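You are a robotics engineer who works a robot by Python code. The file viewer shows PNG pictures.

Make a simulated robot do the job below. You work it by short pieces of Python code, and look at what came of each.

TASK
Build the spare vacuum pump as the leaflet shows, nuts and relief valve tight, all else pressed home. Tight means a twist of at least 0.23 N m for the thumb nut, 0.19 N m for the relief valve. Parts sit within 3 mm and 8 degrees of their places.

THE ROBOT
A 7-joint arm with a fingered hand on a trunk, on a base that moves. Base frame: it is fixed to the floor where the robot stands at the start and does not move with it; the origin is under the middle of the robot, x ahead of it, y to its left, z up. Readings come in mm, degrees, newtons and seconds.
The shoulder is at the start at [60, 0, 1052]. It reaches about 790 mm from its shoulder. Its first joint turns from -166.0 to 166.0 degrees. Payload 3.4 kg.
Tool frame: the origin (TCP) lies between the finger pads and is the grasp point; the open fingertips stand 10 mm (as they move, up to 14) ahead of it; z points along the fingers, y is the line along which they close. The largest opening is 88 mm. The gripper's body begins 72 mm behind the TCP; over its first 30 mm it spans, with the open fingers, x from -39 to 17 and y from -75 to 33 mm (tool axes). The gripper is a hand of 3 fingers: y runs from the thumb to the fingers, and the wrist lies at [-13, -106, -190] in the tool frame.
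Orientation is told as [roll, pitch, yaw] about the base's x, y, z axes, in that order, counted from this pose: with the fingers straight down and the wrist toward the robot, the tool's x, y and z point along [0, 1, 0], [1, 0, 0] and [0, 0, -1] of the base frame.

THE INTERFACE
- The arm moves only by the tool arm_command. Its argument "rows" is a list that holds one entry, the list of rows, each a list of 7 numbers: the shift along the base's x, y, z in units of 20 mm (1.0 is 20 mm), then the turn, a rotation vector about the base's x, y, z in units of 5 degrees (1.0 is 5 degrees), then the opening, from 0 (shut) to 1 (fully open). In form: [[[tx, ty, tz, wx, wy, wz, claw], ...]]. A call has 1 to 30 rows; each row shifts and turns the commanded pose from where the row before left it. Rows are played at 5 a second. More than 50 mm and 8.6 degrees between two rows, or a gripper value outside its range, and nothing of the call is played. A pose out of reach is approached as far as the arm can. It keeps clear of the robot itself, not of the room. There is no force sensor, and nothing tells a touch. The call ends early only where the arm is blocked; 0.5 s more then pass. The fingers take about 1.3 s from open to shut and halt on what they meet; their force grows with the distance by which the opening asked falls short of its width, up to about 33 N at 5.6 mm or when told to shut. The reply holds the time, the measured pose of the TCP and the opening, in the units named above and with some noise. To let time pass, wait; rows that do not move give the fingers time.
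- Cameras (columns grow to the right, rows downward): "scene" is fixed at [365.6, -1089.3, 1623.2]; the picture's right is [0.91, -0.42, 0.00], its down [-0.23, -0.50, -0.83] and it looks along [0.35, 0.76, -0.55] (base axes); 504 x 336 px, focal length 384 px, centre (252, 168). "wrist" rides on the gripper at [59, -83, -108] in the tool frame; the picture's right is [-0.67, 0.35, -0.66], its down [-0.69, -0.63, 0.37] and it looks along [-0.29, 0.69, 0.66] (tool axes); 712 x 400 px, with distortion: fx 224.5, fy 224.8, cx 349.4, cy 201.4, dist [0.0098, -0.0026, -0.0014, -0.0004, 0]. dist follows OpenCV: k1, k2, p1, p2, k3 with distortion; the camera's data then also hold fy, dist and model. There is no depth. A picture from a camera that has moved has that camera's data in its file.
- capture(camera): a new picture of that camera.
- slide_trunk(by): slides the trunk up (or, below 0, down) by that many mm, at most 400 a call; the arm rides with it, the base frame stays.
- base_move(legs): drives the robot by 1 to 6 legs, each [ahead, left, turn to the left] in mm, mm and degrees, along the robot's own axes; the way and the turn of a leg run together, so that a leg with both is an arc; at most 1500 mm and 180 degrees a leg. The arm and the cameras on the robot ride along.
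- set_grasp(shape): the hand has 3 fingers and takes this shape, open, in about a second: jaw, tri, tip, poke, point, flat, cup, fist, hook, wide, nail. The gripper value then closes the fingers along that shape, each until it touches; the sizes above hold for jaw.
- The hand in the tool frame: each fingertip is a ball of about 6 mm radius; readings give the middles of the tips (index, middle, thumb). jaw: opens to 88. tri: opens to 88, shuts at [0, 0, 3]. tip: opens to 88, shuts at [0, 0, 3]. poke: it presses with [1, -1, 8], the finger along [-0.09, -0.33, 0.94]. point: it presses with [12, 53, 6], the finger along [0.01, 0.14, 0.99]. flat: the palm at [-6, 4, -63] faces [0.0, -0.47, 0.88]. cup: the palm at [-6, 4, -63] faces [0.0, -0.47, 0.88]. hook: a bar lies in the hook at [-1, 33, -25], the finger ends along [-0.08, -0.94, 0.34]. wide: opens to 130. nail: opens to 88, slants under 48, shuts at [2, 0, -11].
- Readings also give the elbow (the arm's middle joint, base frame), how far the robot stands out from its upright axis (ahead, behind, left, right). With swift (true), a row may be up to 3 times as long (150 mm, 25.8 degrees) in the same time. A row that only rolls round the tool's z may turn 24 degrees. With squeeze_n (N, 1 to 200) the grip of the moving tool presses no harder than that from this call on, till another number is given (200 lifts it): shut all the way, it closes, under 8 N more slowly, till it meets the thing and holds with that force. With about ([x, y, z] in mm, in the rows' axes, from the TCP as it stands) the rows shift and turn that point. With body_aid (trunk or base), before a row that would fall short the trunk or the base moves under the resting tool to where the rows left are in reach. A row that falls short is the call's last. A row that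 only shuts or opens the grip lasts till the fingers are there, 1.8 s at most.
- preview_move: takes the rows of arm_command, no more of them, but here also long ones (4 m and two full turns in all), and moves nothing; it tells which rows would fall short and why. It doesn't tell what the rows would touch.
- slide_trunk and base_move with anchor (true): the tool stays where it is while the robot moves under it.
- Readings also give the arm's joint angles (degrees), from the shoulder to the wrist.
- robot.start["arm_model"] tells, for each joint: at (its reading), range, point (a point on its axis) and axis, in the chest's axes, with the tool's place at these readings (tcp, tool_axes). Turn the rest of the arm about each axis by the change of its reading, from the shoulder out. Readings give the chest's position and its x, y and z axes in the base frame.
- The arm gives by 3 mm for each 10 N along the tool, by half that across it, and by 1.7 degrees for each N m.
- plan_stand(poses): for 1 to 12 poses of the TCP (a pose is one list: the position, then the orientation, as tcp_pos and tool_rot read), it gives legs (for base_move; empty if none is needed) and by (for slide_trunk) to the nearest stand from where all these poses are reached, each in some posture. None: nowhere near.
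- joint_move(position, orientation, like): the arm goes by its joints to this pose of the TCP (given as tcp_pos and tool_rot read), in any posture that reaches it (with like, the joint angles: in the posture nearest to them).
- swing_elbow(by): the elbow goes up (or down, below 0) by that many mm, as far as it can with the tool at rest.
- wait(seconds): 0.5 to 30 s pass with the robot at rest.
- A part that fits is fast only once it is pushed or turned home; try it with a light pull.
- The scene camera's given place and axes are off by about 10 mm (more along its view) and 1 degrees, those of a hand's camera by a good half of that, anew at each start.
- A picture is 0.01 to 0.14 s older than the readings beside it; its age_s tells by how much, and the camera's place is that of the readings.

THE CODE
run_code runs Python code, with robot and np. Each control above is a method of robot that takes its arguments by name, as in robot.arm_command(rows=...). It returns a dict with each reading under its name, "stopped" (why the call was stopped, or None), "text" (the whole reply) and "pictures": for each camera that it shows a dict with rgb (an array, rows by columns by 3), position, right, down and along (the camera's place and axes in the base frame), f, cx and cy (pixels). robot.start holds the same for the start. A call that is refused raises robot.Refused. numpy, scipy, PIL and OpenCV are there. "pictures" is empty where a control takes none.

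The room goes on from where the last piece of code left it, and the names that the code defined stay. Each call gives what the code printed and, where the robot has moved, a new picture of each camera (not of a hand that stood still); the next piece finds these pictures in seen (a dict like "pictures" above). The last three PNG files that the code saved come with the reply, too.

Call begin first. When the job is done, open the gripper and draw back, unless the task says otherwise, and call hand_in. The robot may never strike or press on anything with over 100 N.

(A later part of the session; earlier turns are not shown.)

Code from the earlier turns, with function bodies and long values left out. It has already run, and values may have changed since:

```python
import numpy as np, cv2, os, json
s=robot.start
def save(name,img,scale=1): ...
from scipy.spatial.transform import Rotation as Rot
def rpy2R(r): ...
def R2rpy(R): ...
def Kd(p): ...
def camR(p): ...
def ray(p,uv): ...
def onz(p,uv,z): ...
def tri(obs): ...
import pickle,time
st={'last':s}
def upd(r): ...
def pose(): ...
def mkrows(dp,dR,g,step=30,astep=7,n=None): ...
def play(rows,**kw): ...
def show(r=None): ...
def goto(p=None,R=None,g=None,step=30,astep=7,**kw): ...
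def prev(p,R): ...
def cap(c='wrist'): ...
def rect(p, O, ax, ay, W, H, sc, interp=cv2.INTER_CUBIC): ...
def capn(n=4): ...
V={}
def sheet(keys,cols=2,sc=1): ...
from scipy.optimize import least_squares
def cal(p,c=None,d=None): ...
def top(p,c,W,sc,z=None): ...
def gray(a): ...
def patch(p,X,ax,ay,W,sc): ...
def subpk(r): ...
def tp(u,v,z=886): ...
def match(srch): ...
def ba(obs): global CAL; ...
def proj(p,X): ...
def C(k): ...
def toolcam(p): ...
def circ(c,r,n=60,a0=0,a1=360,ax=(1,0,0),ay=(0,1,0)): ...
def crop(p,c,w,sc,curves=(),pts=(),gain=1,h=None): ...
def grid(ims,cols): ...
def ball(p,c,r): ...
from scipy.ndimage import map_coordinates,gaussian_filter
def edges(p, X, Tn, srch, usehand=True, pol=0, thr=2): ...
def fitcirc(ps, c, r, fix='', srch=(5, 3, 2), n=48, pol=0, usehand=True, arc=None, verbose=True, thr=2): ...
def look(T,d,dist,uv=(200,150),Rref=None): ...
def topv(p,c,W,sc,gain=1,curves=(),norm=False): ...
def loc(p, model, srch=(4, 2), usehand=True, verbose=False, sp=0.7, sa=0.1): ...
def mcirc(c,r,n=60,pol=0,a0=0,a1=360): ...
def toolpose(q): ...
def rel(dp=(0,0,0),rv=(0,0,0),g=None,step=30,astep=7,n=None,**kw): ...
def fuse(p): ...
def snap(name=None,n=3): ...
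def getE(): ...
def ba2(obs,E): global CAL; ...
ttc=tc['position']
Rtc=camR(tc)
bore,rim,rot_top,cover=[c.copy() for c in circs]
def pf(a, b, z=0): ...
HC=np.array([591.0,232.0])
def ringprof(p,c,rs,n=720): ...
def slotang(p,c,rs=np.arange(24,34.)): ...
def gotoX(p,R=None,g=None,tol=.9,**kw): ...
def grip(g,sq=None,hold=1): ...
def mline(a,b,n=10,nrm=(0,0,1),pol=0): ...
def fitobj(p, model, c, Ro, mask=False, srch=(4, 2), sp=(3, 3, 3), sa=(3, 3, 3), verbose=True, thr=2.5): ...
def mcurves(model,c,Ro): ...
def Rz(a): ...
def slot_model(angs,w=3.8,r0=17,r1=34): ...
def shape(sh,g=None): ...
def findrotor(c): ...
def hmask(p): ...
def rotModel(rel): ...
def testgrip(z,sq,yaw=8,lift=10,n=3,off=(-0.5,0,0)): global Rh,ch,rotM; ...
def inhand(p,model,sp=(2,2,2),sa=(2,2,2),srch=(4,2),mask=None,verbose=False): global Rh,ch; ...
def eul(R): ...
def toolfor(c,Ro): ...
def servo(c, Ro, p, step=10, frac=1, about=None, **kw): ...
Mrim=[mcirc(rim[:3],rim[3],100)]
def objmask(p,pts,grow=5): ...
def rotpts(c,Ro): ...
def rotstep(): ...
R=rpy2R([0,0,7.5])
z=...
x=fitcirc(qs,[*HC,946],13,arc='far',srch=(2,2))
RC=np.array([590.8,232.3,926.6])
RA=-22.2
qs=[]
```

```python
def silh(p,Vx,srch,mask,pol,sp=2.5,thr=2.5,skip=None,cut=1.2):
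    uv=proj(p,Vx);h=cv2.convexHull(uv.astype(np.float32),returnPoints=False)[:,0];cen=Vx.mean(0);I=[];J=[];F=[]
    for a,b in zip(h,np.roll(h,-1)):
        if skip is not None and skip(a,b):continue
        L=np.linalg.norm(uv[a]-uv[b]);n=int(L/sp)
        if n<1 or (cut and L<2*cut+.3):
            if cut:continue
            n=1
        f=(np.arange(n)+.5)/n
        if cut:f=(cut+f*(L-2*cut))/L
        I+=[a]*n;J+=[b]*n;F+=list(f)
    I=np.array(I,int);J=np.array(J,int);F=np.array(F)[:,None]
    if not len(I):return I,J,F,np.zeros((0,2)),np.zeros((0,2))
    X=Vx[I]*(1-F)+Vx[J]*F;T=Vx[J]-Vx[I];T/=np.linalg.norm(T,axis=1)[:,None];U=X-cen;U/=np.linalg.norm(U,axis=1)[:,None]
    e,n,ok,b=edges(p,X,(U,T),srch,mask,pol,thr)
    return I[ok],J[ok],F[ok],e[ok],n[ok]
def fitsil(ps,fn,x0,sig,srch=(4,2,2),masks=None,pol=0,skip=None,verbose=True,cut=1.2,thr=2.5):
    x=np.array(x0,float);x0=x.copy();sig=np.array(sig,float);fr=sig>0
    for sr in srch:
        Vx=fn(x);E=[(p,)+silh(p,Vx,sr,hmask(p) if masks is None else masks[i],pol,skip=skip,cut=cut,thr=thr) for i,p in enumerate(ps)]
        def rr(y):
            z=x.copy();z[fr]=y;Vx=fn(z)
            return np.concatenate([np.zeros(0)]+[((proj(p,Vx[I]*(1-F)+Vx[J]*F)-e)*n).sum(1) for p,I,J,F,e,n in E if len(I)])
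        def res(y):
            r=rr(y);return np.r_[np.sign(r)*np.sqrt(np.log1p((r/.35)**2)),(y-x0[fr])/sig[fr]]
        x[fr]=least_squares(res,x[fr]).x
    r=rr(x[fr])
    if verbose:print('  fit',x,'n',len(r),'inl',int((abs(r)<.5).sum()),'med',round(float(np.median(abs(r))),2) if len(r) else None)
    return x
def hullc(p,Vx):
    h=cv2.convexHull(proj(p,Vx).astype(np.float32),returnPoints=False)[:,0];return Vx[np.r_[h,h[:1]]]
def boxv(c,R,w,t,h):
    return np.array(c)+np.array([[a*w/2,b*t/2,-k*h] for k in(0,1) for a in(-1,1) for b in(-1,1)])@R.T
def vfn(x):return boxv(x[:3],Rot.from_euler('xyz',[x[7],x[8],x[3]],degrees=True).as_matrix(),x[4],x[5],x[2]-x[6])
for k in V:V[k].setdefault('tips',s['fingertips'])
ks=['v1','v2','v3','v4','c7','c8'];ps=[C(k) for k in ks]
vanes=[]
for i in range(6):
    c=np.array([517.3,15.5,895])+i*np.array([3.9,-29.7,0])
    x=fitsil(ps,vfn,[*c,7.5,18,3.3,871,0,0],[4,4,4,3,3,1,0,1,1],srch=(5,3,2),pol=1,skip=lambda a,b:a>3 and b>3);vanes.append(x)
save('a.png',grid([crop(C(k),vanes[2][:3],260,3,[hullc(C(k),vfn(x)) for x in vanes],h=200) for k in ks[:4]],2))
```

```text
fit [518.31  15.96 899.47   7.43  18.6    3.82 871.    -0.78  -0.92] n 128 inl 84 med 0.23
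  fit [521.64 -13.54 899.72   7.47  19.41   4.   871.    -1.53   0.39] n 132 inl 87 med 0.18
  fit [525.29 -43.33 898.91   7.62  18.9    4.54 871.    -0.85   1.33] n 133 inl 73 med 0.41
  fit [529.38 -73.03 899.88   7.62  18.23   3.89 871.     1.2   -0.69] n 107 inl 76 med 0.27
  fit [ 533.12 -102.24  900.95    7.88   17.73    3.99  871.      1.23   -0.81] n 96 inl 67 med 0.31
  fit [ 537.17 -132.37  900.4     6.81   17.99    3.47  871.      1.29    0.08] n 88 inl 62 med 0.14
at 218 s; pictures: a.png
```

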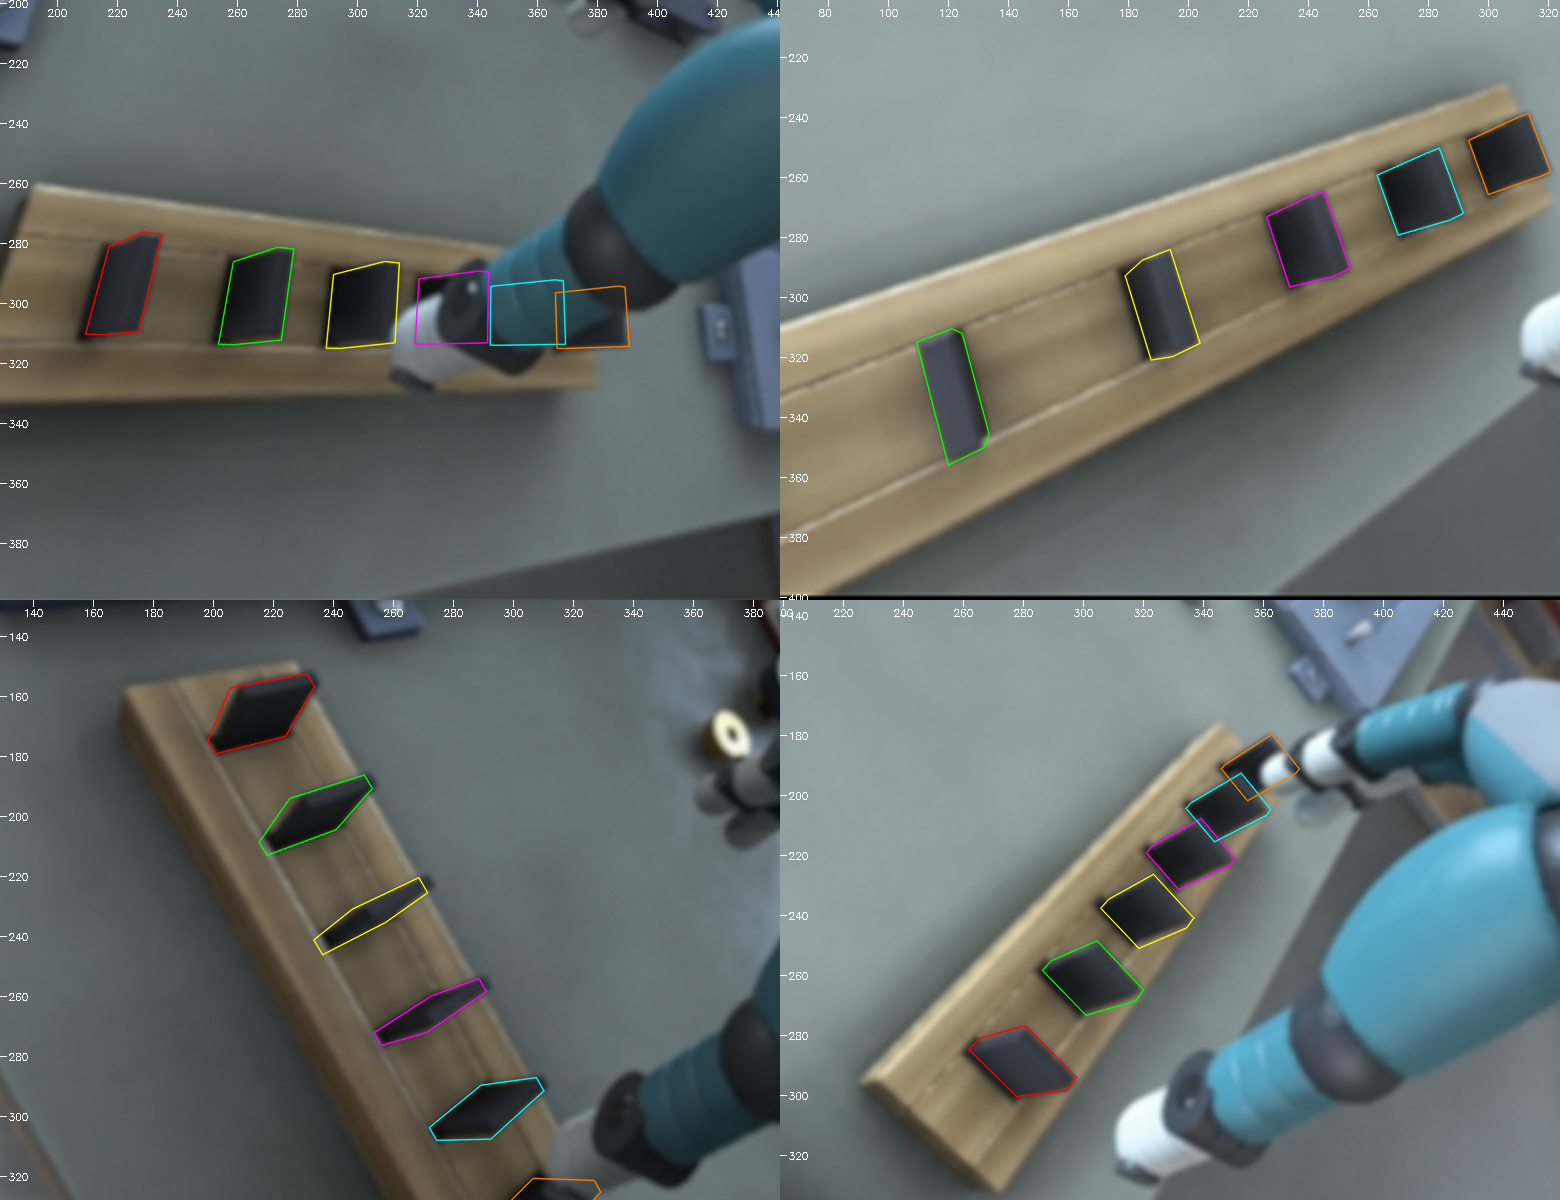

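```python
vx=np.array(vanes);i6=np.arange(6)
u=np.array([np.sin(np.radians(7.45)),-np.cos(np.radians(7.45))])
v0=(vx[:,:2]-30*i6[:,None]*u).mean(0);VP=[np.r_[v0+30*i*u,899.6] for i in i6];print(np.array(VP))
Rv=rpy2R([0,0,7.45-90])
for i in(0,5):print(prev(VP[i]+[0,0,-5],Rv)[:100])
grip(.17,8,hold=0)
pg=VP[0]+[0,0,-5]-Rv@[-.3,0,0]
gotoX(pg+[0,0,30],Rv);p=snap()
x=fitsil([p],vfn,[*VP[0],7.45,18,3.4,871,0,0],[2,2,.01,0,0,0,0,0,0],pol=1,skip=lambda a,b:a>3 and b>3)
show(gotoX(pg+[0,0,16],Rv,step=8));p=snap()
x=fitsil([p],vfn,[*VP[0],7.45,18,3.4,871,0,0],[2,2,.01,0,0,0,0,0,0],pol=1,skip=lambda a,b:a>3 and b>3)
P,Rr=toolpose(p);print(Rr.T@(x[:3]-P),st['last']['fingertips'])
save('a.png',crop(p,x[:3],130,7,[hullc(p,vfn(x))]+[ball(p,P+Rr@t,6) for t in np.array(p['tips'])],gain=1.4))
```

```text
[[ 517.76   16.28  899.6 ]
 [ 521.65  -13.47  899.6 ]
 [ 525.54  -43.22  899.6 ]
 [ 529.43  -72.96  899.6 ]
 [ 533.32 -102.71  899.6 ]
 [ 537.21 -132.46  899.6 ]]
every row is in reach
fingertips at the last pose, as now bent (base frame): [[530.0, -31.0, 892.0],
every row is in reach
fingertips at the last pose, as now bent (base frame): [[550.0, -180.0, 892.0]
grip 12.8 [[7.4, 13.0, 4.2], [-7.8, 13.7, 3.2], [0.3, -14.1, 3.3]] [518.9, -18.7, 948.8]
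  fit [517.64  14.49 899.6    7.45  18.     3.4  871.     0.     0.  ] n 18 inl 18 med 0.19
t 225.2 tcp [519.3, 14.6, 911.2] rot [-0.4, 0.0, -82.5] w 13.8 j [19.8, 12.4, 2.2, 123.3, -53.5, 46.5, 111.6] stop None
  fit [516.42  14.53 899.6    7.45  18.     3.4  871.     0.     0.  ] n 13 inl 12 med 0.06
[-2.89  0.15 11.51] [[7.4, 13.0, 4.2], [-6.6, 12.7, 4.0], [0.3, -14.1, 3.3]]
at 225 s; pictures: scene, wrist, a.png
```

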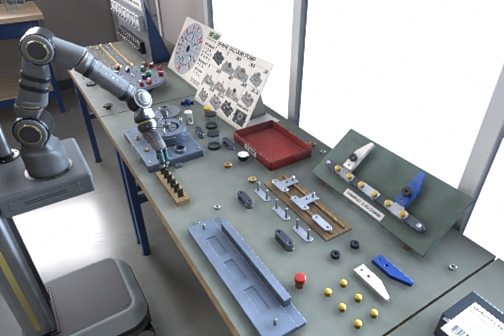

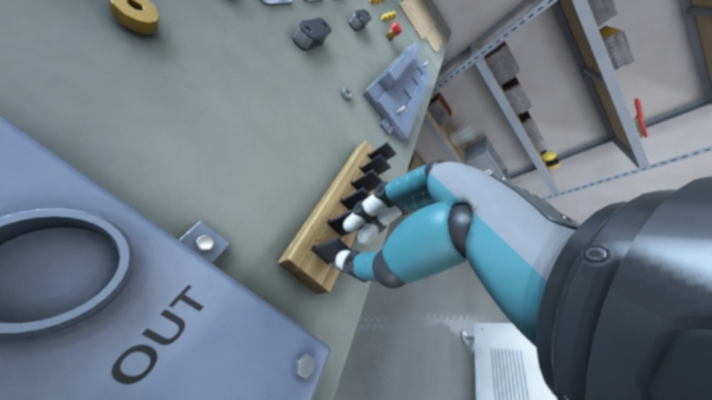

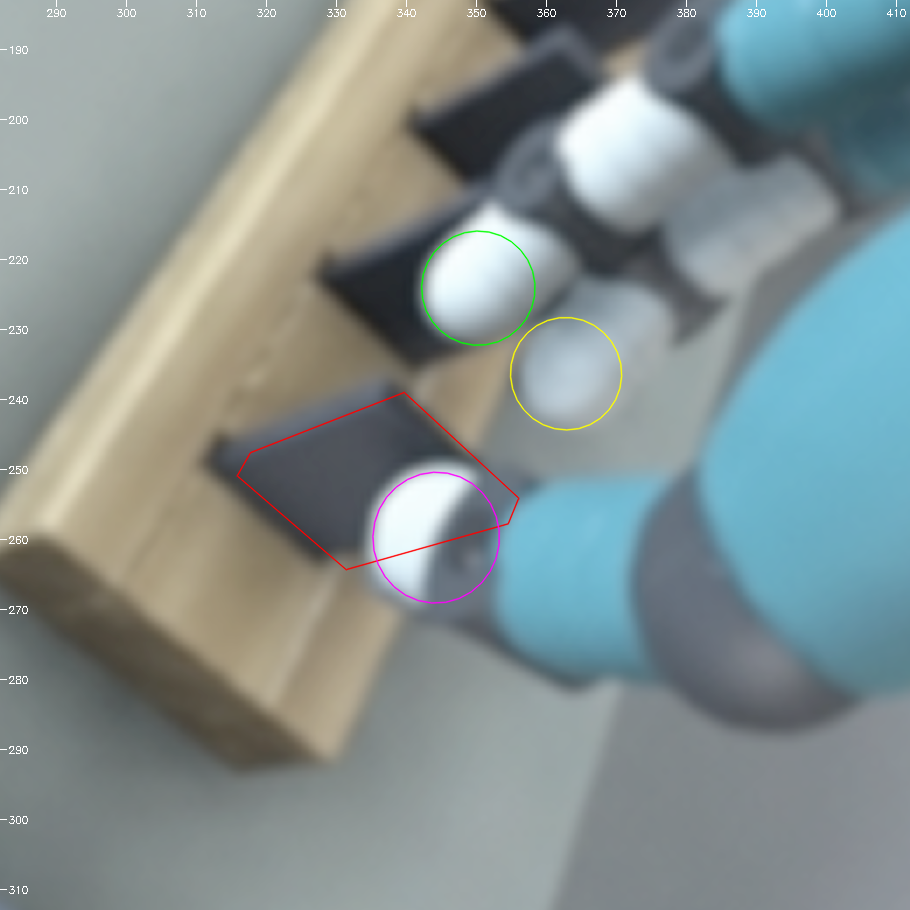

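```python
def wood(p):
    q=dict(p);f=p['rgb'].astype(np.float32);g=np.clip(128+(f[...,0]-f[...,2])*2+0.2*(f.mean(2)-100),0,255);q['rgb']=np.dstack([g]*3);return q
sk=lambda a,b:a>3 and b>3
x0=np.array([*VP[0],7.45,18,3.4,871,0,0])
x=fitsil([wood(p)],vfn,x0,[2,2,.01,0,0,0,0,0,0],pol=1,skip=sk)
ks=['v1','v2','v3','v4','c7','c8'];ps=[wood(C(k)) for k in ks]
for i in range(4):fitsil(ps,vfn,[*VP[i],7.45,18,3.3,871,0,0],[4,4,4,3,3,1,0,1,1],srch=(3,2),pol=1,skip=sk)
save('a.png',crop(p,x[:3],110,8,[hullc(p,vfn(x0)),hullc(p,vfn(x))],gain=1.4))
```

```text
fit [519.31  15.06 899.6    7.45  18.     3.4  871.     0.     0.  ] n 16 inl 16 med 0.08
  fit [518.33  16.02 899.24   7.38  18.03   3.86 871.    -2.1    0.07] n 132 inl 99 med 0.17
  fit [522.06 -13.44 899.93   7.46  18.41   3.74 871.    -1.74   0.04] n 134 inl 102 med 0.13
  fit [525.89 -43.33 899.01   7.97  18.55   4.17 871.    -0.07  -0.35] n 137 inl 110 med 0.24
  fit [529.6  -73.09 900.34   6.96  18.76   3.24 871.     1.23  -0.16] n 115 inl 91 med 0.25
at 225 s; pictures: a.png
```

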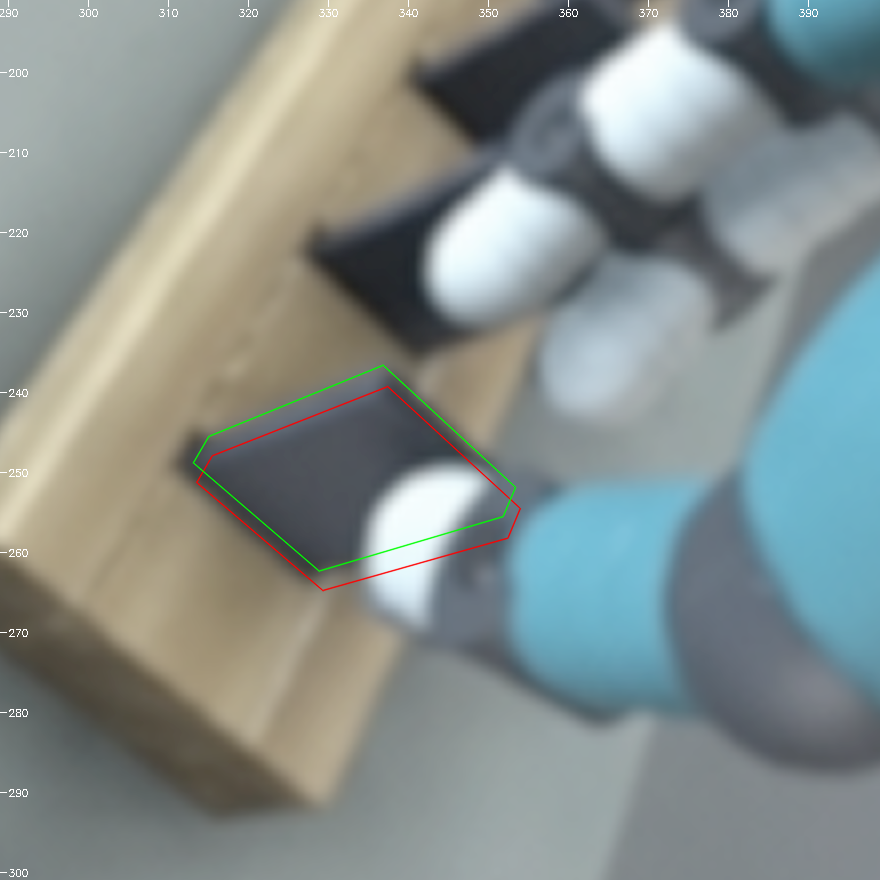

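```python
P,Rr=toolpose(p);d=x[:3]+[0,0,-5]-Rr@[-.3,0,0]-P;print(d)
rel(d,step=6);show();grip(0,7,hold=2);p1=snap('g1');P,Rr=toolpose(p1)
x1=fitsil([wood(p1)],vfn,x,[2,2,.01,0,0,0,0,0,0],pol=1,skip=sk);print(Rr.T@(x1[:3]-P))
rel([0,0,20],step=5);rel([0,0,30],step=15);show();print(st['last']['fingertips'])
p2=snap('g2');P2,R2=toolpose(p2)
ch=Rr.T@(x1[:3]-P);Rh=Rr.T@Rz(7.45)
save('a.png',grid([crop(p1,(340,250),90,8,[hullc(p1,vfn(x1))],gain=1.4),crop(p2,(340,250),90,8,[hullc(p2,boxv(P2+R2@ch,R2@Rh,18,3.4,40))],gain=1.4)],2))
```

```text
[  0.27   0.02 -16.49]
t 226.3 tcp [519.7, 16.4, 894.8] rot [-0.4, -0.1, -82.5] w 13.5 j [19.1, 15.0, 1.7, 123.6, -55.8, 44.9, 115.1] stop None
grip 0.0 [[7.7, 4.1, 3.5], [-8.6, 5.0, 2.9], [0.0, -8.4, 2.9]] [519.6, 16.0, 894.5]
  fit [518.07  15.66 899.6    7.45  18.     3.4  871.     0.     0.  ] n 3 inl 3 med 0.15
[-1.69  0.14 -5.24]
t 229.8 tcp [519.4, 14.6, 944.0] rot [-0.4, 0.0, -82.5] w 0.0 j [20.0, 8.1, 2.3, 121.5, -49.1, 50.2, 105.1] stop None
[[7.7, 4.1, 3.5], [-8.6, 5.0, 2.9], [0.0, -8.4, 2.9]]
at 230 s; pictures: scene, wrist, a.png
```

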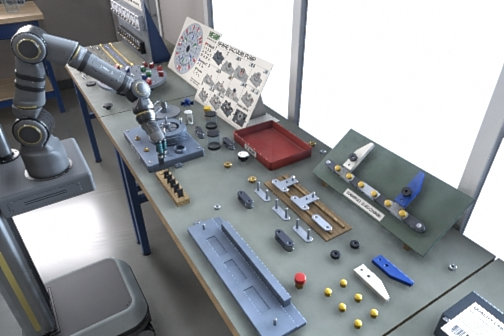

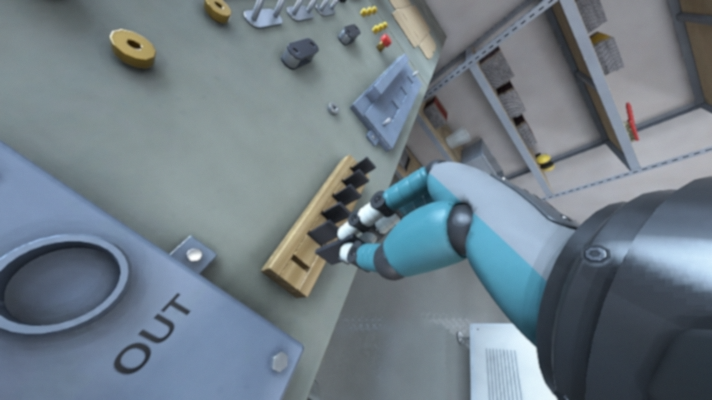

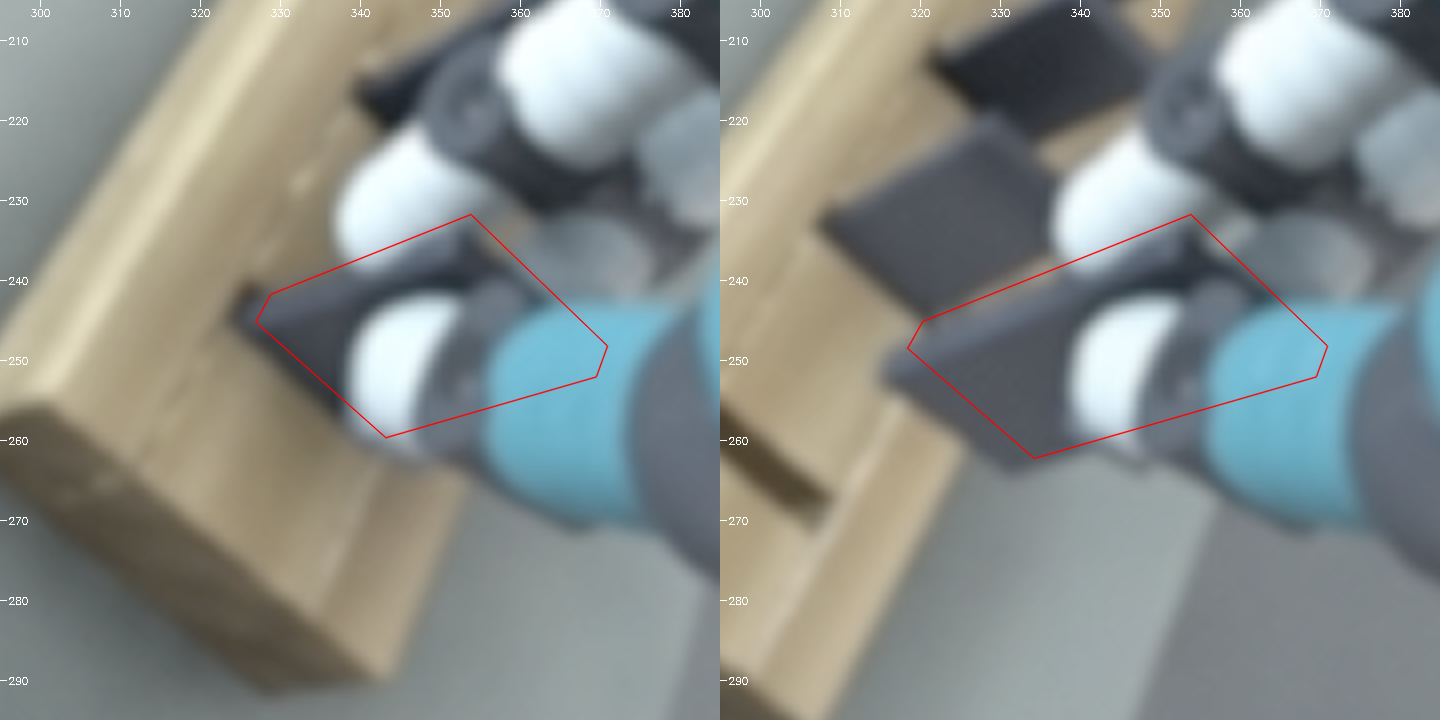

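```python
gotoX([620,-10,950],[0,0,-52.2]);p=snap('g3',6);q=toolcam(V['g3']);print(p['tips'])
Rvt=Rv.T@Rz(7.45);print(Rvt)
def vt(x):return boxv(x[:3],Rot.from_rotvec(x[3:6],degrees=True).as_matrix()@np.diag([1,-1,-1.]),x[6],x[7],x[8])
def tipmask(p,rt=7.5):
    q=toolcam(p);m=np.zeros((400,712),np.uint8);t=np.array(p['tips'])
    cv2.fillConvexPoly(m,cv2.convexHull(np.vstack([proj(q,ball(q,t[2],rt)),[[400,235],[400,290],[360,275]]]).astype(np.int32)),1)
    return m
save('a.png',crop(q,(338,248),70,14,[hullc(q,vt([0,-1.9,-5.2,0,0,0,18,3.4,40]))]+[ball(q,t,6) for t in p['tips']],gain=1.4,h=60))
```

```text
[[5.8, 3.6, 4.0], [-8.6, 5.0, 2.9], [0.0, -8.4, 2.9]]
[[ 1.  0.  0.]
 [ 0. -1.  0.]
 [ 0.  0. -1.]]
at 232 s; pictures: scene, wrist, a.png
```

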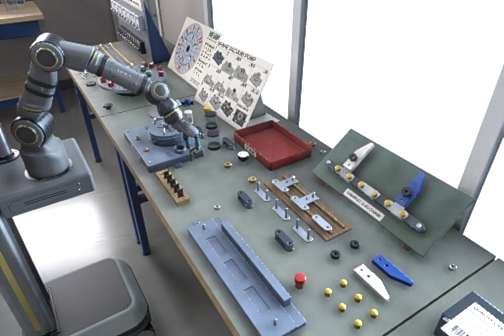

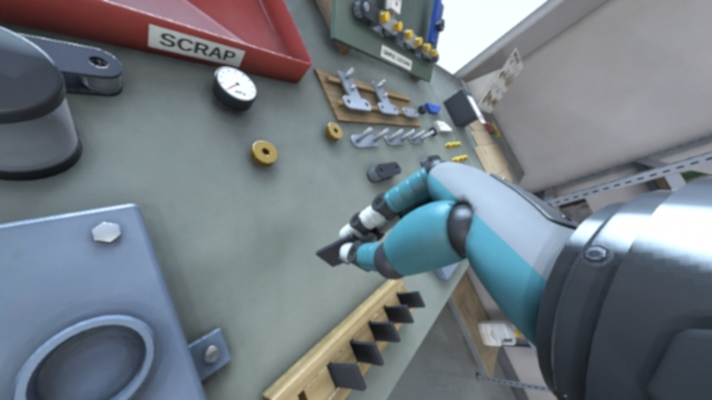

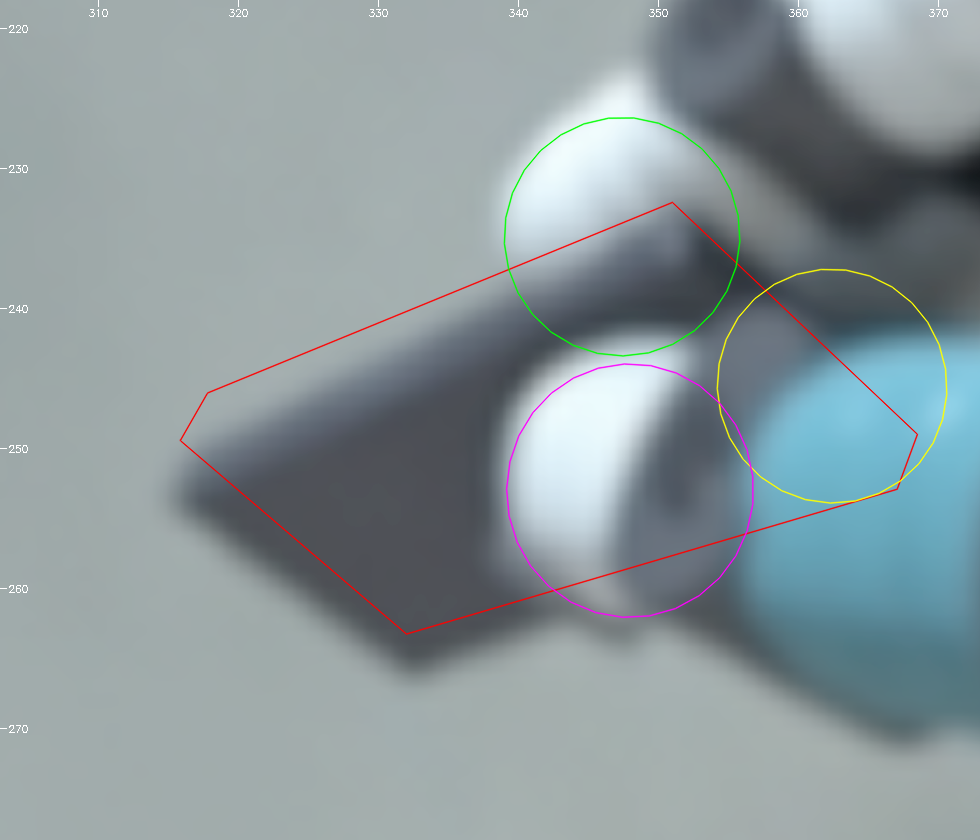

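```python
VW,VT,VH=18.,3.4,39.6
def vR(x):return Rot.from_rotvec(x[3:6],degrees=True).as_matrix()@np.diag([1,-1,-1.])
def vtop(x):return np.array([x[0],x[1],3.])+vR(x)@[0,0,x[2]]   # x[2]: top above the pinch
def vt(x):return boxv(vtop(x),vR(x),VW,VT,VH)
def vbot(x):return vtop(x)+vR(x)@[0,0,-VH]
def tq(p):
    q=dict(p);q['position']=ttc.copy();q['right'],q['down'],q['along']=Rtc.T;return q
def fitvane(p,x0=None,srch=(5,3,2),verbose=True,pol=1):
    t=np.array(p['tips']);ym=(t[2,1]+(t[0,1]+t[1,1])/2)/2
    q=tq(p);xp=np.array([0,ym,8.2,0,0,0.])
    if x0 is not None:xp=np.array(x0,float);xp[1]=ym
    return fitsil([q],vt,xp,[2,.5,.8,6,6,6],srch=srch,masks=[tipmask(p)],pol=pol,verbose=verbose)
ims=[]
xv=None
for i in range(4):
    if i==0:p=cal(V['g2'])
    elif i==1:p=cal(V['g3'])
    else:upd(robot.wait(seconds=1.5));p=snap(n=4)
    xv=fitvane(p,xv);print(vbot(xv),p['tips']);q=tq(p)
    ims.append(crop(q,(338,248),70,10,[hullc(q,vt(xv))],gain=1.4,h=50))
save('a.png',grid(ims,2))
```

```text
fit [-1.39 -1.64  8.96  5.48 -4.11 -2.37] n 26 inl 19 med 0.2
[-3.65 -4.52 33.42] [[7.7, 4.1, 3.5], [-8.6, 5.0, 2.9], [0.0, -8.4, 2.9]]
  fit [-0.68 -1.95  9.09  6.71  0.1  -4.98] n 32 inl 31 med 0.04
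[-0.78 -5.52 33.3 ] [[5.8, 3.6, 4.0], [-8.6, 5.0, 2.9], [0.0, -8.4, 2.9]]
  fit [-1.01 -1.78  9.1   9.79  0.5  -5.73] n 35 inl 34 med 0.04
[-1.   -6.97 33.06] [[5.8, 3.6, 4.0], [-8.6, 5.0, 2.9], [-1.4, -7.7, 1.7]]
  fit [-1.02 -1.77  9.09  9.83  0.56 -5.73] n 35 inl 34 med 0.05
[-0.98 -6.98 33.06] [[5.8, 3.6, 4.0], [-8.6, 5.0, 2.9], [-1.4, -7.7, 1.7]]
at 235 s; pictures: scene, wrist, a.png
```

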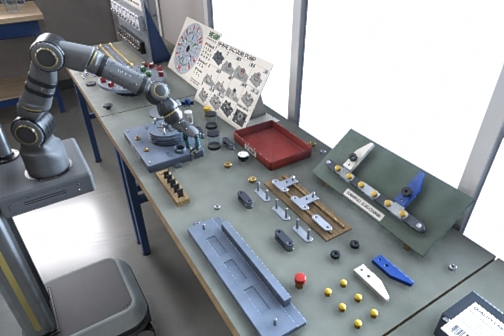

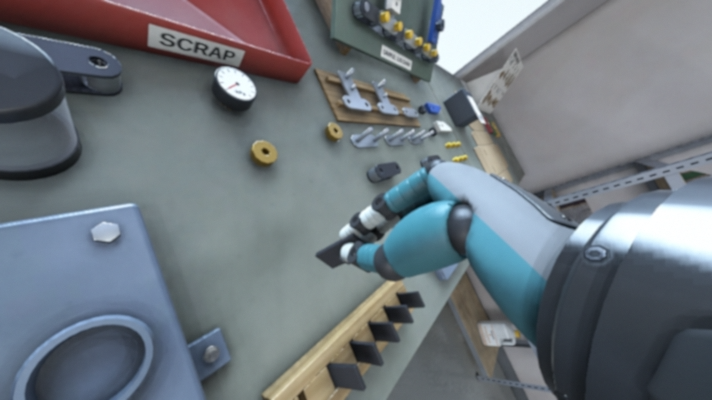

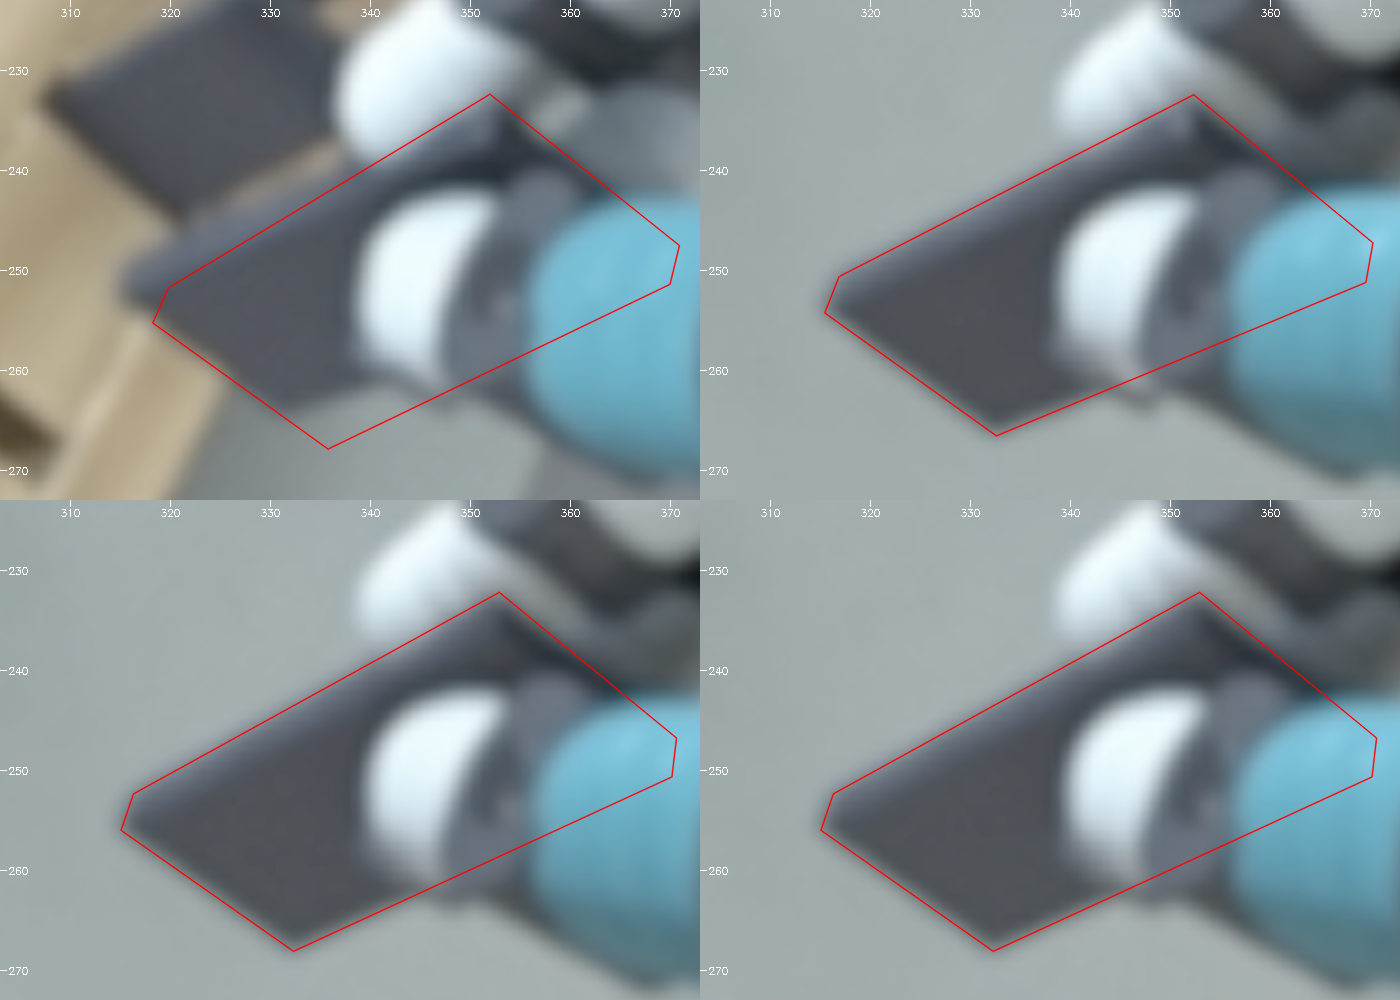

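```python
def silscore(q,Vx,m,g,d=1.4):
    uv=proj(q,Vx);h=cv2.convexHull(uv.astype(np.float32))[:,0];c=h.mean(0);P=[];N=[]
    for a,b in zip(h,np.roll(h,-1,0)):
        L=np.linalg.norm(b-a);n=max(1,int(L/1.5));f=(np.arange(n)+.5)/n;nn=np.array([b[1]-a[1],a[0]-b[0]])/L
        if nn@(a-c)<0:nn=-nn
        P.append(a+f[:,None]*(b-a));N.append(np.tile(nn,(n,1)))
    P=np.vstack(P);N=np.vstack(N);ok=m[P[:,1].astype(int),P[:,0].astype(int)]==0;P=P[ok];N=N[ok]
    o=map_coordinates(g,(P+d*N)[:,::-1].T,order=1);i=map_coordinates(g,(P-d*N)[:,::-1].T,order=1)
    return np.tanh((o-i)/15).sum()/(len(P)+3)
def findvane(p,x0,wide=1,verbose=True):
    t=np.array(p['tips']);ym=(t[2,1]+(t[0,1]+t[1,1])/2)/2;q=tq(p);m=tipmask(p);g=gray(p['rgb'])
    rng=np.random.default_rng(0);x0=np.array(x0,float);x0[1]=ym;sg=np.array([.7,0,.3,3,2.5,3])*wide
    f=lambda x:silscore(q,vt(x),m,g)-.004*(((x-x0)/np.array([1,1,.5,4,3,4])/wide)**2).sum()
    b=x0.copy();sb=f(b)
    for k in(1,.5,.25):
        c=b.copy()
        for i in range(120):
            x=c+rng.normal(size=6)*sg*k;sc=f(x)
            if sc>sb:b,sb=x,sc
    x=fitsil([q],vt,b,[1,.4,.5,4,4,4],srch=(2,1.5),masks=[m],pol=1,verbose=verbose)
    return x
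SR=26.7
def slotc(h,z,r=None):return np.r_[RC[:2]+(r or SR)*np.array([np.cos(np.radians(h)),np.sin(np.radians(h))]),z]
Mp=[mcirc(rim[:3],rim[3],100),mcirc(bore[:3],bore[3],50,0,-100,115),mcirc(RC,36.2,30,0,-65,80)]
def vanepic(wide=1):
    global xv,ch,Rh
    p=snap(n=3);xv=findvane(p,xv,wide);ch=vbot(xv);Rh=vR(xv);P,Rr=toolpose(p)
    q=loc(p,Mp,usehand=objmask(p,P+vt(xv)@Rr.T,4),sp=.45,sa=.05,verbose=True)
    P,Rr=toolpose(q);return q,P+Rr@ch,Rr@Rh
def vanerep(q,b,Ro,h,hv,name='a.png'):
    A=Rz(h);e=A.T@(b-slotc(h,RC[2]));print('bottom: radial %.2f tang %.2f up %.2f'%tuple(e),'rot err',Rot.from_matrix(Rz(hv).T@Ro).as_rotvec(degrees=True),'t',st['last']['time'])
    P,Rr=toolpose(q);sl=RC+np.array([[17,-2,0],[36,-2,0],[36,2,0],[17,2,0],[17,-2,0]])@A.T
    im=crop(q,(330,252),80,9,[hullc(q,P+vt(xv)@Rr.T),sl],gain=1.6,h=70)
    if name:save(name,im)
    return e,im
h=RA+60;hv=h
ch=vbot(xv);Rh=vR(xv)
pt,Rn=toolfor(slotc(h,990),Rz(hv));print(pt,R2rpy(Rn))
goto(pose()[0]+[0,0,75]);goto(pt,Rn)
pt,Rn=toolfor(slotc(h,940),Rz(hv));show(goto(pt,Rn,step=12))
q,b,Ro=vanepic();vanerep(q,b,Ro,h,hv);
```

```text
[ 613.41  248.17 1023.76] [ -0.06  -9.84 -57.94]
t 240.0 tcp [613.5, 247.9, 976.1] rot [-0.1, -9.5, -57.9] w 0.0 j [1.2, 22.5, 23.5, 101.4, -60.8, 70.0, 115.4] stop None
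  fit [-3.29 -1.91  9.11 11.11  6.2  -8.91] n 28 inl 21 med 0.2
  loc [ 0.14  0.35 -0.71  0.02 -0.    0.  ] n 118 inl 99 med 0.17
bottom: radial 0.89 tang 1.12 up 14.91 rot err [ 1.35 -5.46  3.63] t 240.0
at 240 s; pictures: scene, wrist, a.png
```

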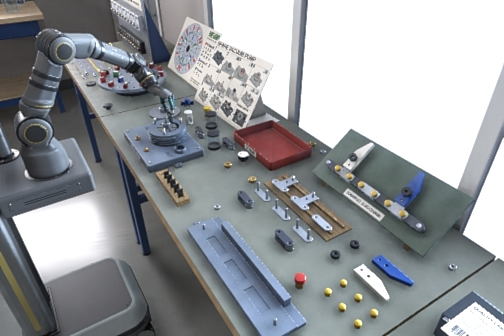

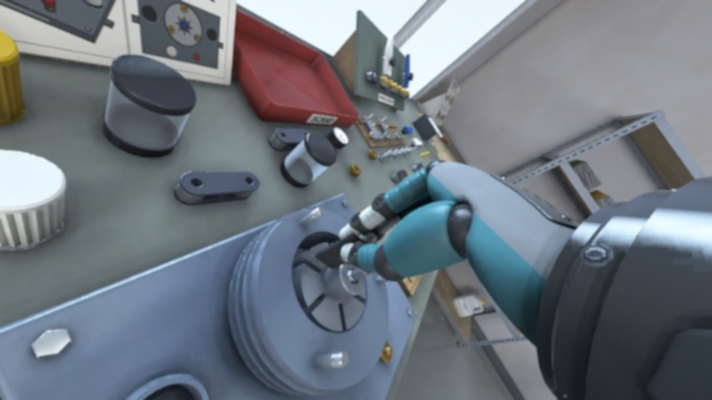

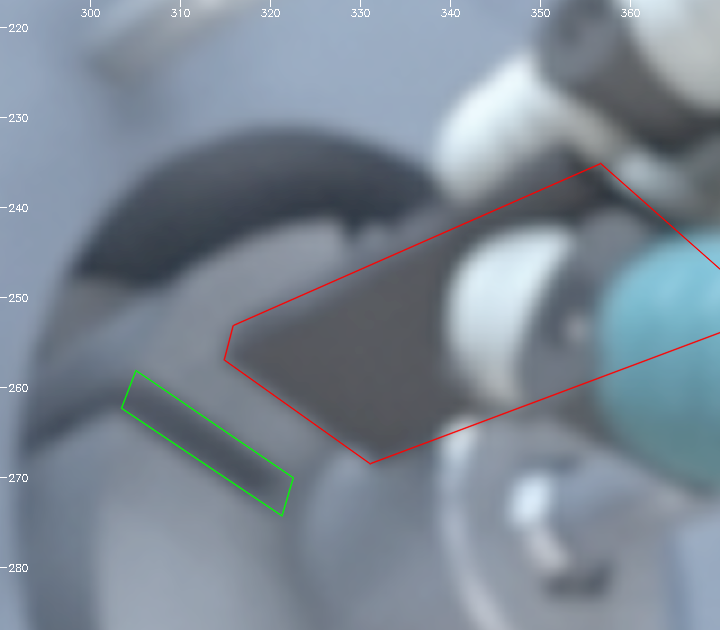

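```python
from scipy.spatial import cKDTree
BF=[[0,1,3,2],[4,6,7,5],[0,4,5,1],[2,3,7,6],[0,2,6,4],[1,5,7,3]]
def polycov(uv,gx,gy,sig):
    # smooth coverage of a convex polygon on pixel centres gx,gy
    from scipy.special import ndtr
    c=uv.mean(0);out=np.ones(len(gx));ds=[]
    for a,b in zip(uv,np.roll(uv,-1,0)):
        n=np.array([b[1]-a[1],a[0]-b[0]]);n/=np.linalg.norm(n)+1e-9
        if n@(a-c)<0:n=-n
        ds.append(ndtr(-((gx-a[0])*n[0]+(gy-a[1])*n[1])/sig))
    if len(ds)==4:return np.clip(ds[0]+ds[2]-1,0,1)*np.clip(ds[1]+ds[3]-1,0,1)
    return np.prod(ds,0)
def photobox(q,fn,x0,sig,mask,blur=1.15,band=3.2,iters=2,xprior=None,ret=False):
    x=np.array(x0,float);xp=x.copy() if xprior is None else np.array(xprior,float);sig=np.array(sig,float);img=q['rgb'].astype(float)
    for it in range(iters):
        Vx=fn(x);uv=proj(q,Vx);hl=cv2.convexHull(uv.astype(np.float32))
        vis=[f for f in BF if (Vx[f].mean(0)-Vx.mean(0))@(q['position']-Vx[f].mean(0))>0]
        lo=np.floor(uv.min(0)-6).astype(int);hi=np.ceil(uv.max(0)+6).astype(int)
        gx,gy=[a.ravel() for a in np.meshgrid(np.arange(lo[0],hi[0]),np.arange(lo[1],hi[1]))]
        sd=np.array([cv2.pointPolygonTest(hl,(float(a),float(b)),True) for a,b in zip(gx,gy)])
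        k=(sd>-band)&(sd<7)&(mask[gy,gx]==0);gx,gy=gx[k],gy[k];Y=img[gy,gx]
        H=hl[:,0].astype(float);L=np.linalg.norm(np.roll(H,-1,0)-H,axis=1);cs=np.r_[0,np.cumsum(L)];tt=np.arange(0,cs[-1],.25)
        CP=np.c_[np.interp(tt,cs,np.r_[H[:,0],H[0,0]]),np.interp(tt,cs,np.r_[H[:,1],H[0,1]])]
        sidx=tt[cKDTree(CP).query(np.c_[gx,gy])[1]];nb=int(cs[-1]/3);u=sidx/cs[-1]*nb;B=np.zeros((len(gx),nb));i0=np.floor(u).astype(int);fr=u-i0
        B[np.arange(len(gx)),i0%nb]+=1-fr;B[np.arange(len(gx)),(i0+1)%nb]+=fr;B=B[:,B.sum(0)>.5]
        px=(gx-gx.mean())/20;py=(gy-gy.mean())/20;w=np.ones(len(gx))
        def rr(x):
            uv=proj(q,fn(x));cv=[polycov(uv[f],gx,gy,blur) for f in vis];al=np.clip(sum(cv),0,1)
            A=np.column_stack([c*m for c in cv for m in(1,px,py)]+[(1-al)[:,None]*B])
            reg=np.r_[np.tile([1e-3,.3,.3],len(cv)),np.full(B.shape[1],1e-3)]
            Aw=A*w[:,None];co=np.linalg.solve(Aw.T@A+np.diag(reg),Aw.T@Y);return A@co-Y
        for j in range(2):
            r=np.sqrt((rr(x)**2).mean(1));w=1/(1+(r/6)**2)
            x=least_squares(lambda x:np.r_[(rr(x)*np.sqrt(w)[:,None]).ravel()/(4*4),(x-xp)/sig],x,diff_step=None,max_nfev=15).x
    r=np.sqrt((rr(x)**2).mean(1));sc=np.mean(np.log1p((r/4)**2))
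    return (x,sc)
def findvane(p,x0,wide=1,verbose=True):
    t=np.array(p['tips']);ym=(t[2,1]+(t[0,1]+t[1,1])/2)/2;q=tq(p);m=tipmask(p,8.5)
    xp=np.array(x0,float);xp[1]=.5*(ym-1.8);best=None
    starts=[np.zeros(6)]+([np.array([0,0,0,a,b,0.])*wide for a,b in[(3,0),(-3,0),(0,3),(0,-3)]] if wide else [])
    for d in starts:
        x,sc=photobox(q,vt,xp+d,[1,.3,.5,5,4,5],m,xprior=xp)
        if best is None or sc<best[1]:best=(x,sc)
    if verbose:print('  vane',best[0],'score %.2f'%best[1],'bot',vbot(best[0]))
    return best[0]
t0=time.time()
findvane(cal(V['g2']),[-.7,-1.9,9,3,0,0]);xa=findvane(cal(V['g3']),[-.7,-1.9,9,6,0,-4],0)
for T_ in(2.8,3.1,3.4,3.7):
    for bl in(1.0,1.2,1.4):
        VT=T_;x,sc=photobox(tq(V['g3']),vt,xa,[1,.3,.5,5,4,5],tipmask(V['g3'],8.5),blur=bl);print(T_,bl,x,round(sc,3))
VT=3.4
print(time.time()-t0)
xv=np.array([-1,-1.8,9.1,9.8,.5,-5.7]);q,b,Ro=vanepic();vanerep(q,b,Ro,h,hv);
```

```text
vane [-0.38 -1.96  8.82  5.47  2.57 -4.36] score 0.75 bot [ 0.88 -4.94 33.6 ]
  vane [-0.59 -1.94  8.95  6.77  0.03 -3.94] score 0.37 bot [-0.69 -5.55 33.44]
2.8 1.0 [-0.37 -2.    9.11  7.38 -0.13 -3.78] 0.351
2.8 1.2 [-0.4  -1.98  9.03  7.38 -0.18 -3.54] 0.394
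2.8 1.4 [-0.43 -1.97  8.95  7.42 -0.17 -3.28] 0.486
3.1 1.0 [-0.45 -1.96  9.06  7.11 -0.07 -3.92] 0.319
3.1 1.2 [-0.47 -1.95  9.    7.13 -0.1  -3.72] 0.39
3.1 1.4 [-0.5  -1.95  8.95  7.17 -0.07 -3.48] 0.492
3.4 1.0 [-0.54 -1.93  8.96  6.75 -0.06 -4.04] 0.319
3.4 1.2 [-0.56 -1.93  8.93  6.78 -0.05 -3.88] 0.399
3.4 1.4 [-0.59 -1.94  8.89  6.8   0.01 -3.67] 0.513
3.7 1.0 [-0.63 -1.9   8.86  6.38 -0.05 -4.11] 0.352
3.7 1.2 [-0.66 -1.92  8.85  6.4   0.   -4.02] 0.432
3.7 1.4 [-0.69 -1.95  8.83  6.43  0.08 -3.86] 0.543
4.989843130111694
  vane [-0.36 -1.82  8.8  11.29 -0.5  -5.04] score 0.60 bot [-0.89 -7.83 33.2 ]
  loc [ 0.14  0.36 -0.7   0.02 -0.    0.  ] n 111 inl 92 med 0.15
bottom: radial 0.47 tang 0.93 up 14.50 rot err [ 1.83  0.86 -0.78] t 240.0
at 240 s; pictures: a.png
```

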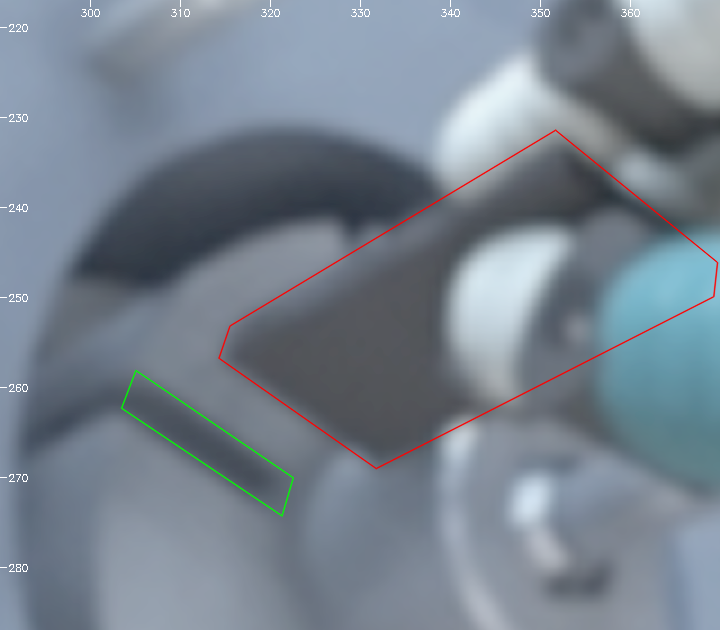

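```python
VT=3.25
photobox.__defaults__=(1.0,3.2,2,None,False)
def rayup(q,X):
    v=q['position']-X;return v/v[2]
servo(slotc(h,RC[2])+7*np.array([0,0,1.]),Rz(hv),q,step=4)
q,b,Ro=vanepic();e,i1=vanerep(q,b,Ro,h,hv)
servo(slotc(h,RC[2])+2.5*rayup(q,slotc(h,RC[2]))*[1,1,1],Rz(hv),q,step=3)
q,b,Ro=vanepic(.5);e,i2=vanerep(q,b,Ro,h,hv);print(Rz(h).T@rayup(q,slotc(h,RC[2])))
save('a.png',grid([i1,i2],2))
```

```text
vane [-0.37 -1.76  8.77 11.19 -1.39 -4.26] score 0.57 bot [-1.34 -7.71 33.23]
  loc [ 0.57  0.21  0.7  -0.03  0.    0.02] n 110 inl 93 med 0.17
bottom: radial -0.92 tang -0.16 up 6.32 rot err [-0.35  0.72 -1.01] t 241.0
  vane [ 0.03 -1.88  8.42 15.11  0.92 -6.19] score 0.57 bot [  0.09 -10.01  33.1 ]
  loc [ 0.03  0.87 -0.48  0.03  0.   -0.  ] n 95 inl 85 med 0.12
bottom: radial 2.55 tang 4.03 up 2.79 rot err [ 3.51 -1.94  2.28] t 242.0
[0.56 0.81 1.  ]
at 242 s; pictures: scene, wrist, a.png
```

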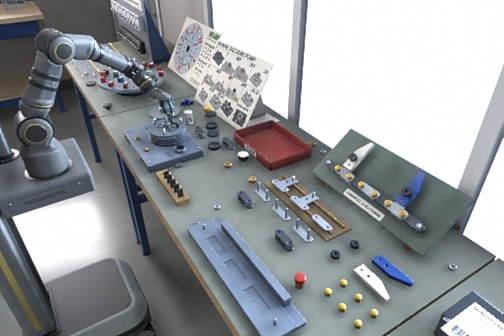

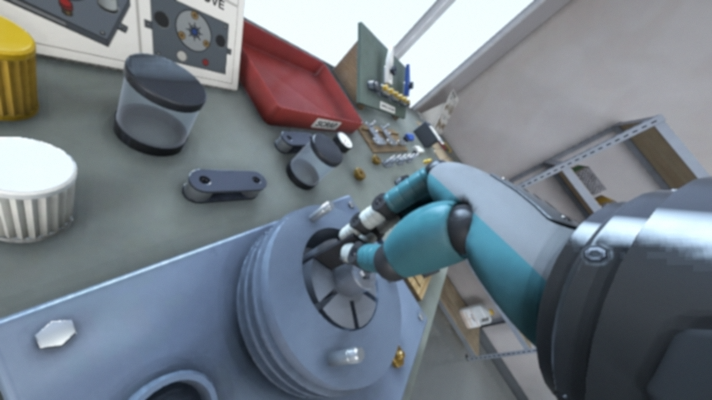

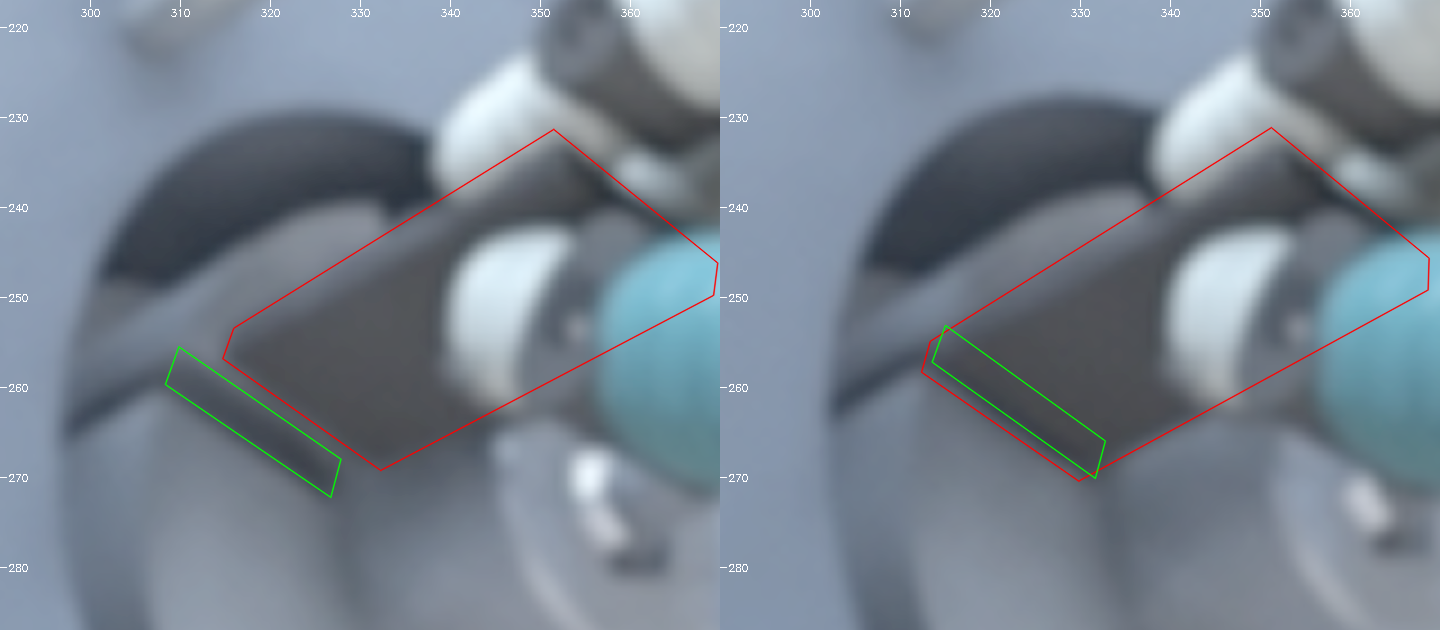

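```python
xv=np.array([-0.37,-1.78,8.78,11.2,-1.0,-4.6]);ch=vbot(xv);Rh=vR(xv)
def vanepic0():
    p=snap(n=3);P,Rr=toolpose(p)
    q=loc(p,Mp,usehand=objmask(p,P+vt(xv)@Rr.T,4),sp=.45,sa=.05);P,Rr=toolpose(q);return q,P+Rr@ch,Rr@Rh
q,b,Ro=vanepic0();e,i1=vanerep(q,b,Ro,h,hv)
S=slotc(h,RC[2]);rel(S-0.3*rayup(q,S)-b,n=3)
q,b,Ro=vanepic0();e,i2=vanerep(q,b,Ro,h,hv)
rel(S+[0,0,-4]-b,n=3)
q,b,Ro=vanepic0();e,i3=vanerep(q,b,Ro,h,hv);print(st['last']['fingertips'])
save('a.png',grid([i1,i2,i3],2))
```

```text
bottom: radial 1.15 tang 1.85 up 3.09 rot err [-0.31 -0.05  0.46] t 242.0
bottom: radial -0.21 tang 0.34 up -0.68 rot err [-0.35 -0.04  0.45] t 242.9
bottom: radial 0.26 tang -0.47 up -4.25 rot err [-0.31 -0.04  0.44] t 243.7
[[7.1, 2.5, 2.5], [-8.6, 5.0, 2.9], [-1.4, -7.7, 1.7]]
at 244 s; pictures: scene, wrist, a.png
```

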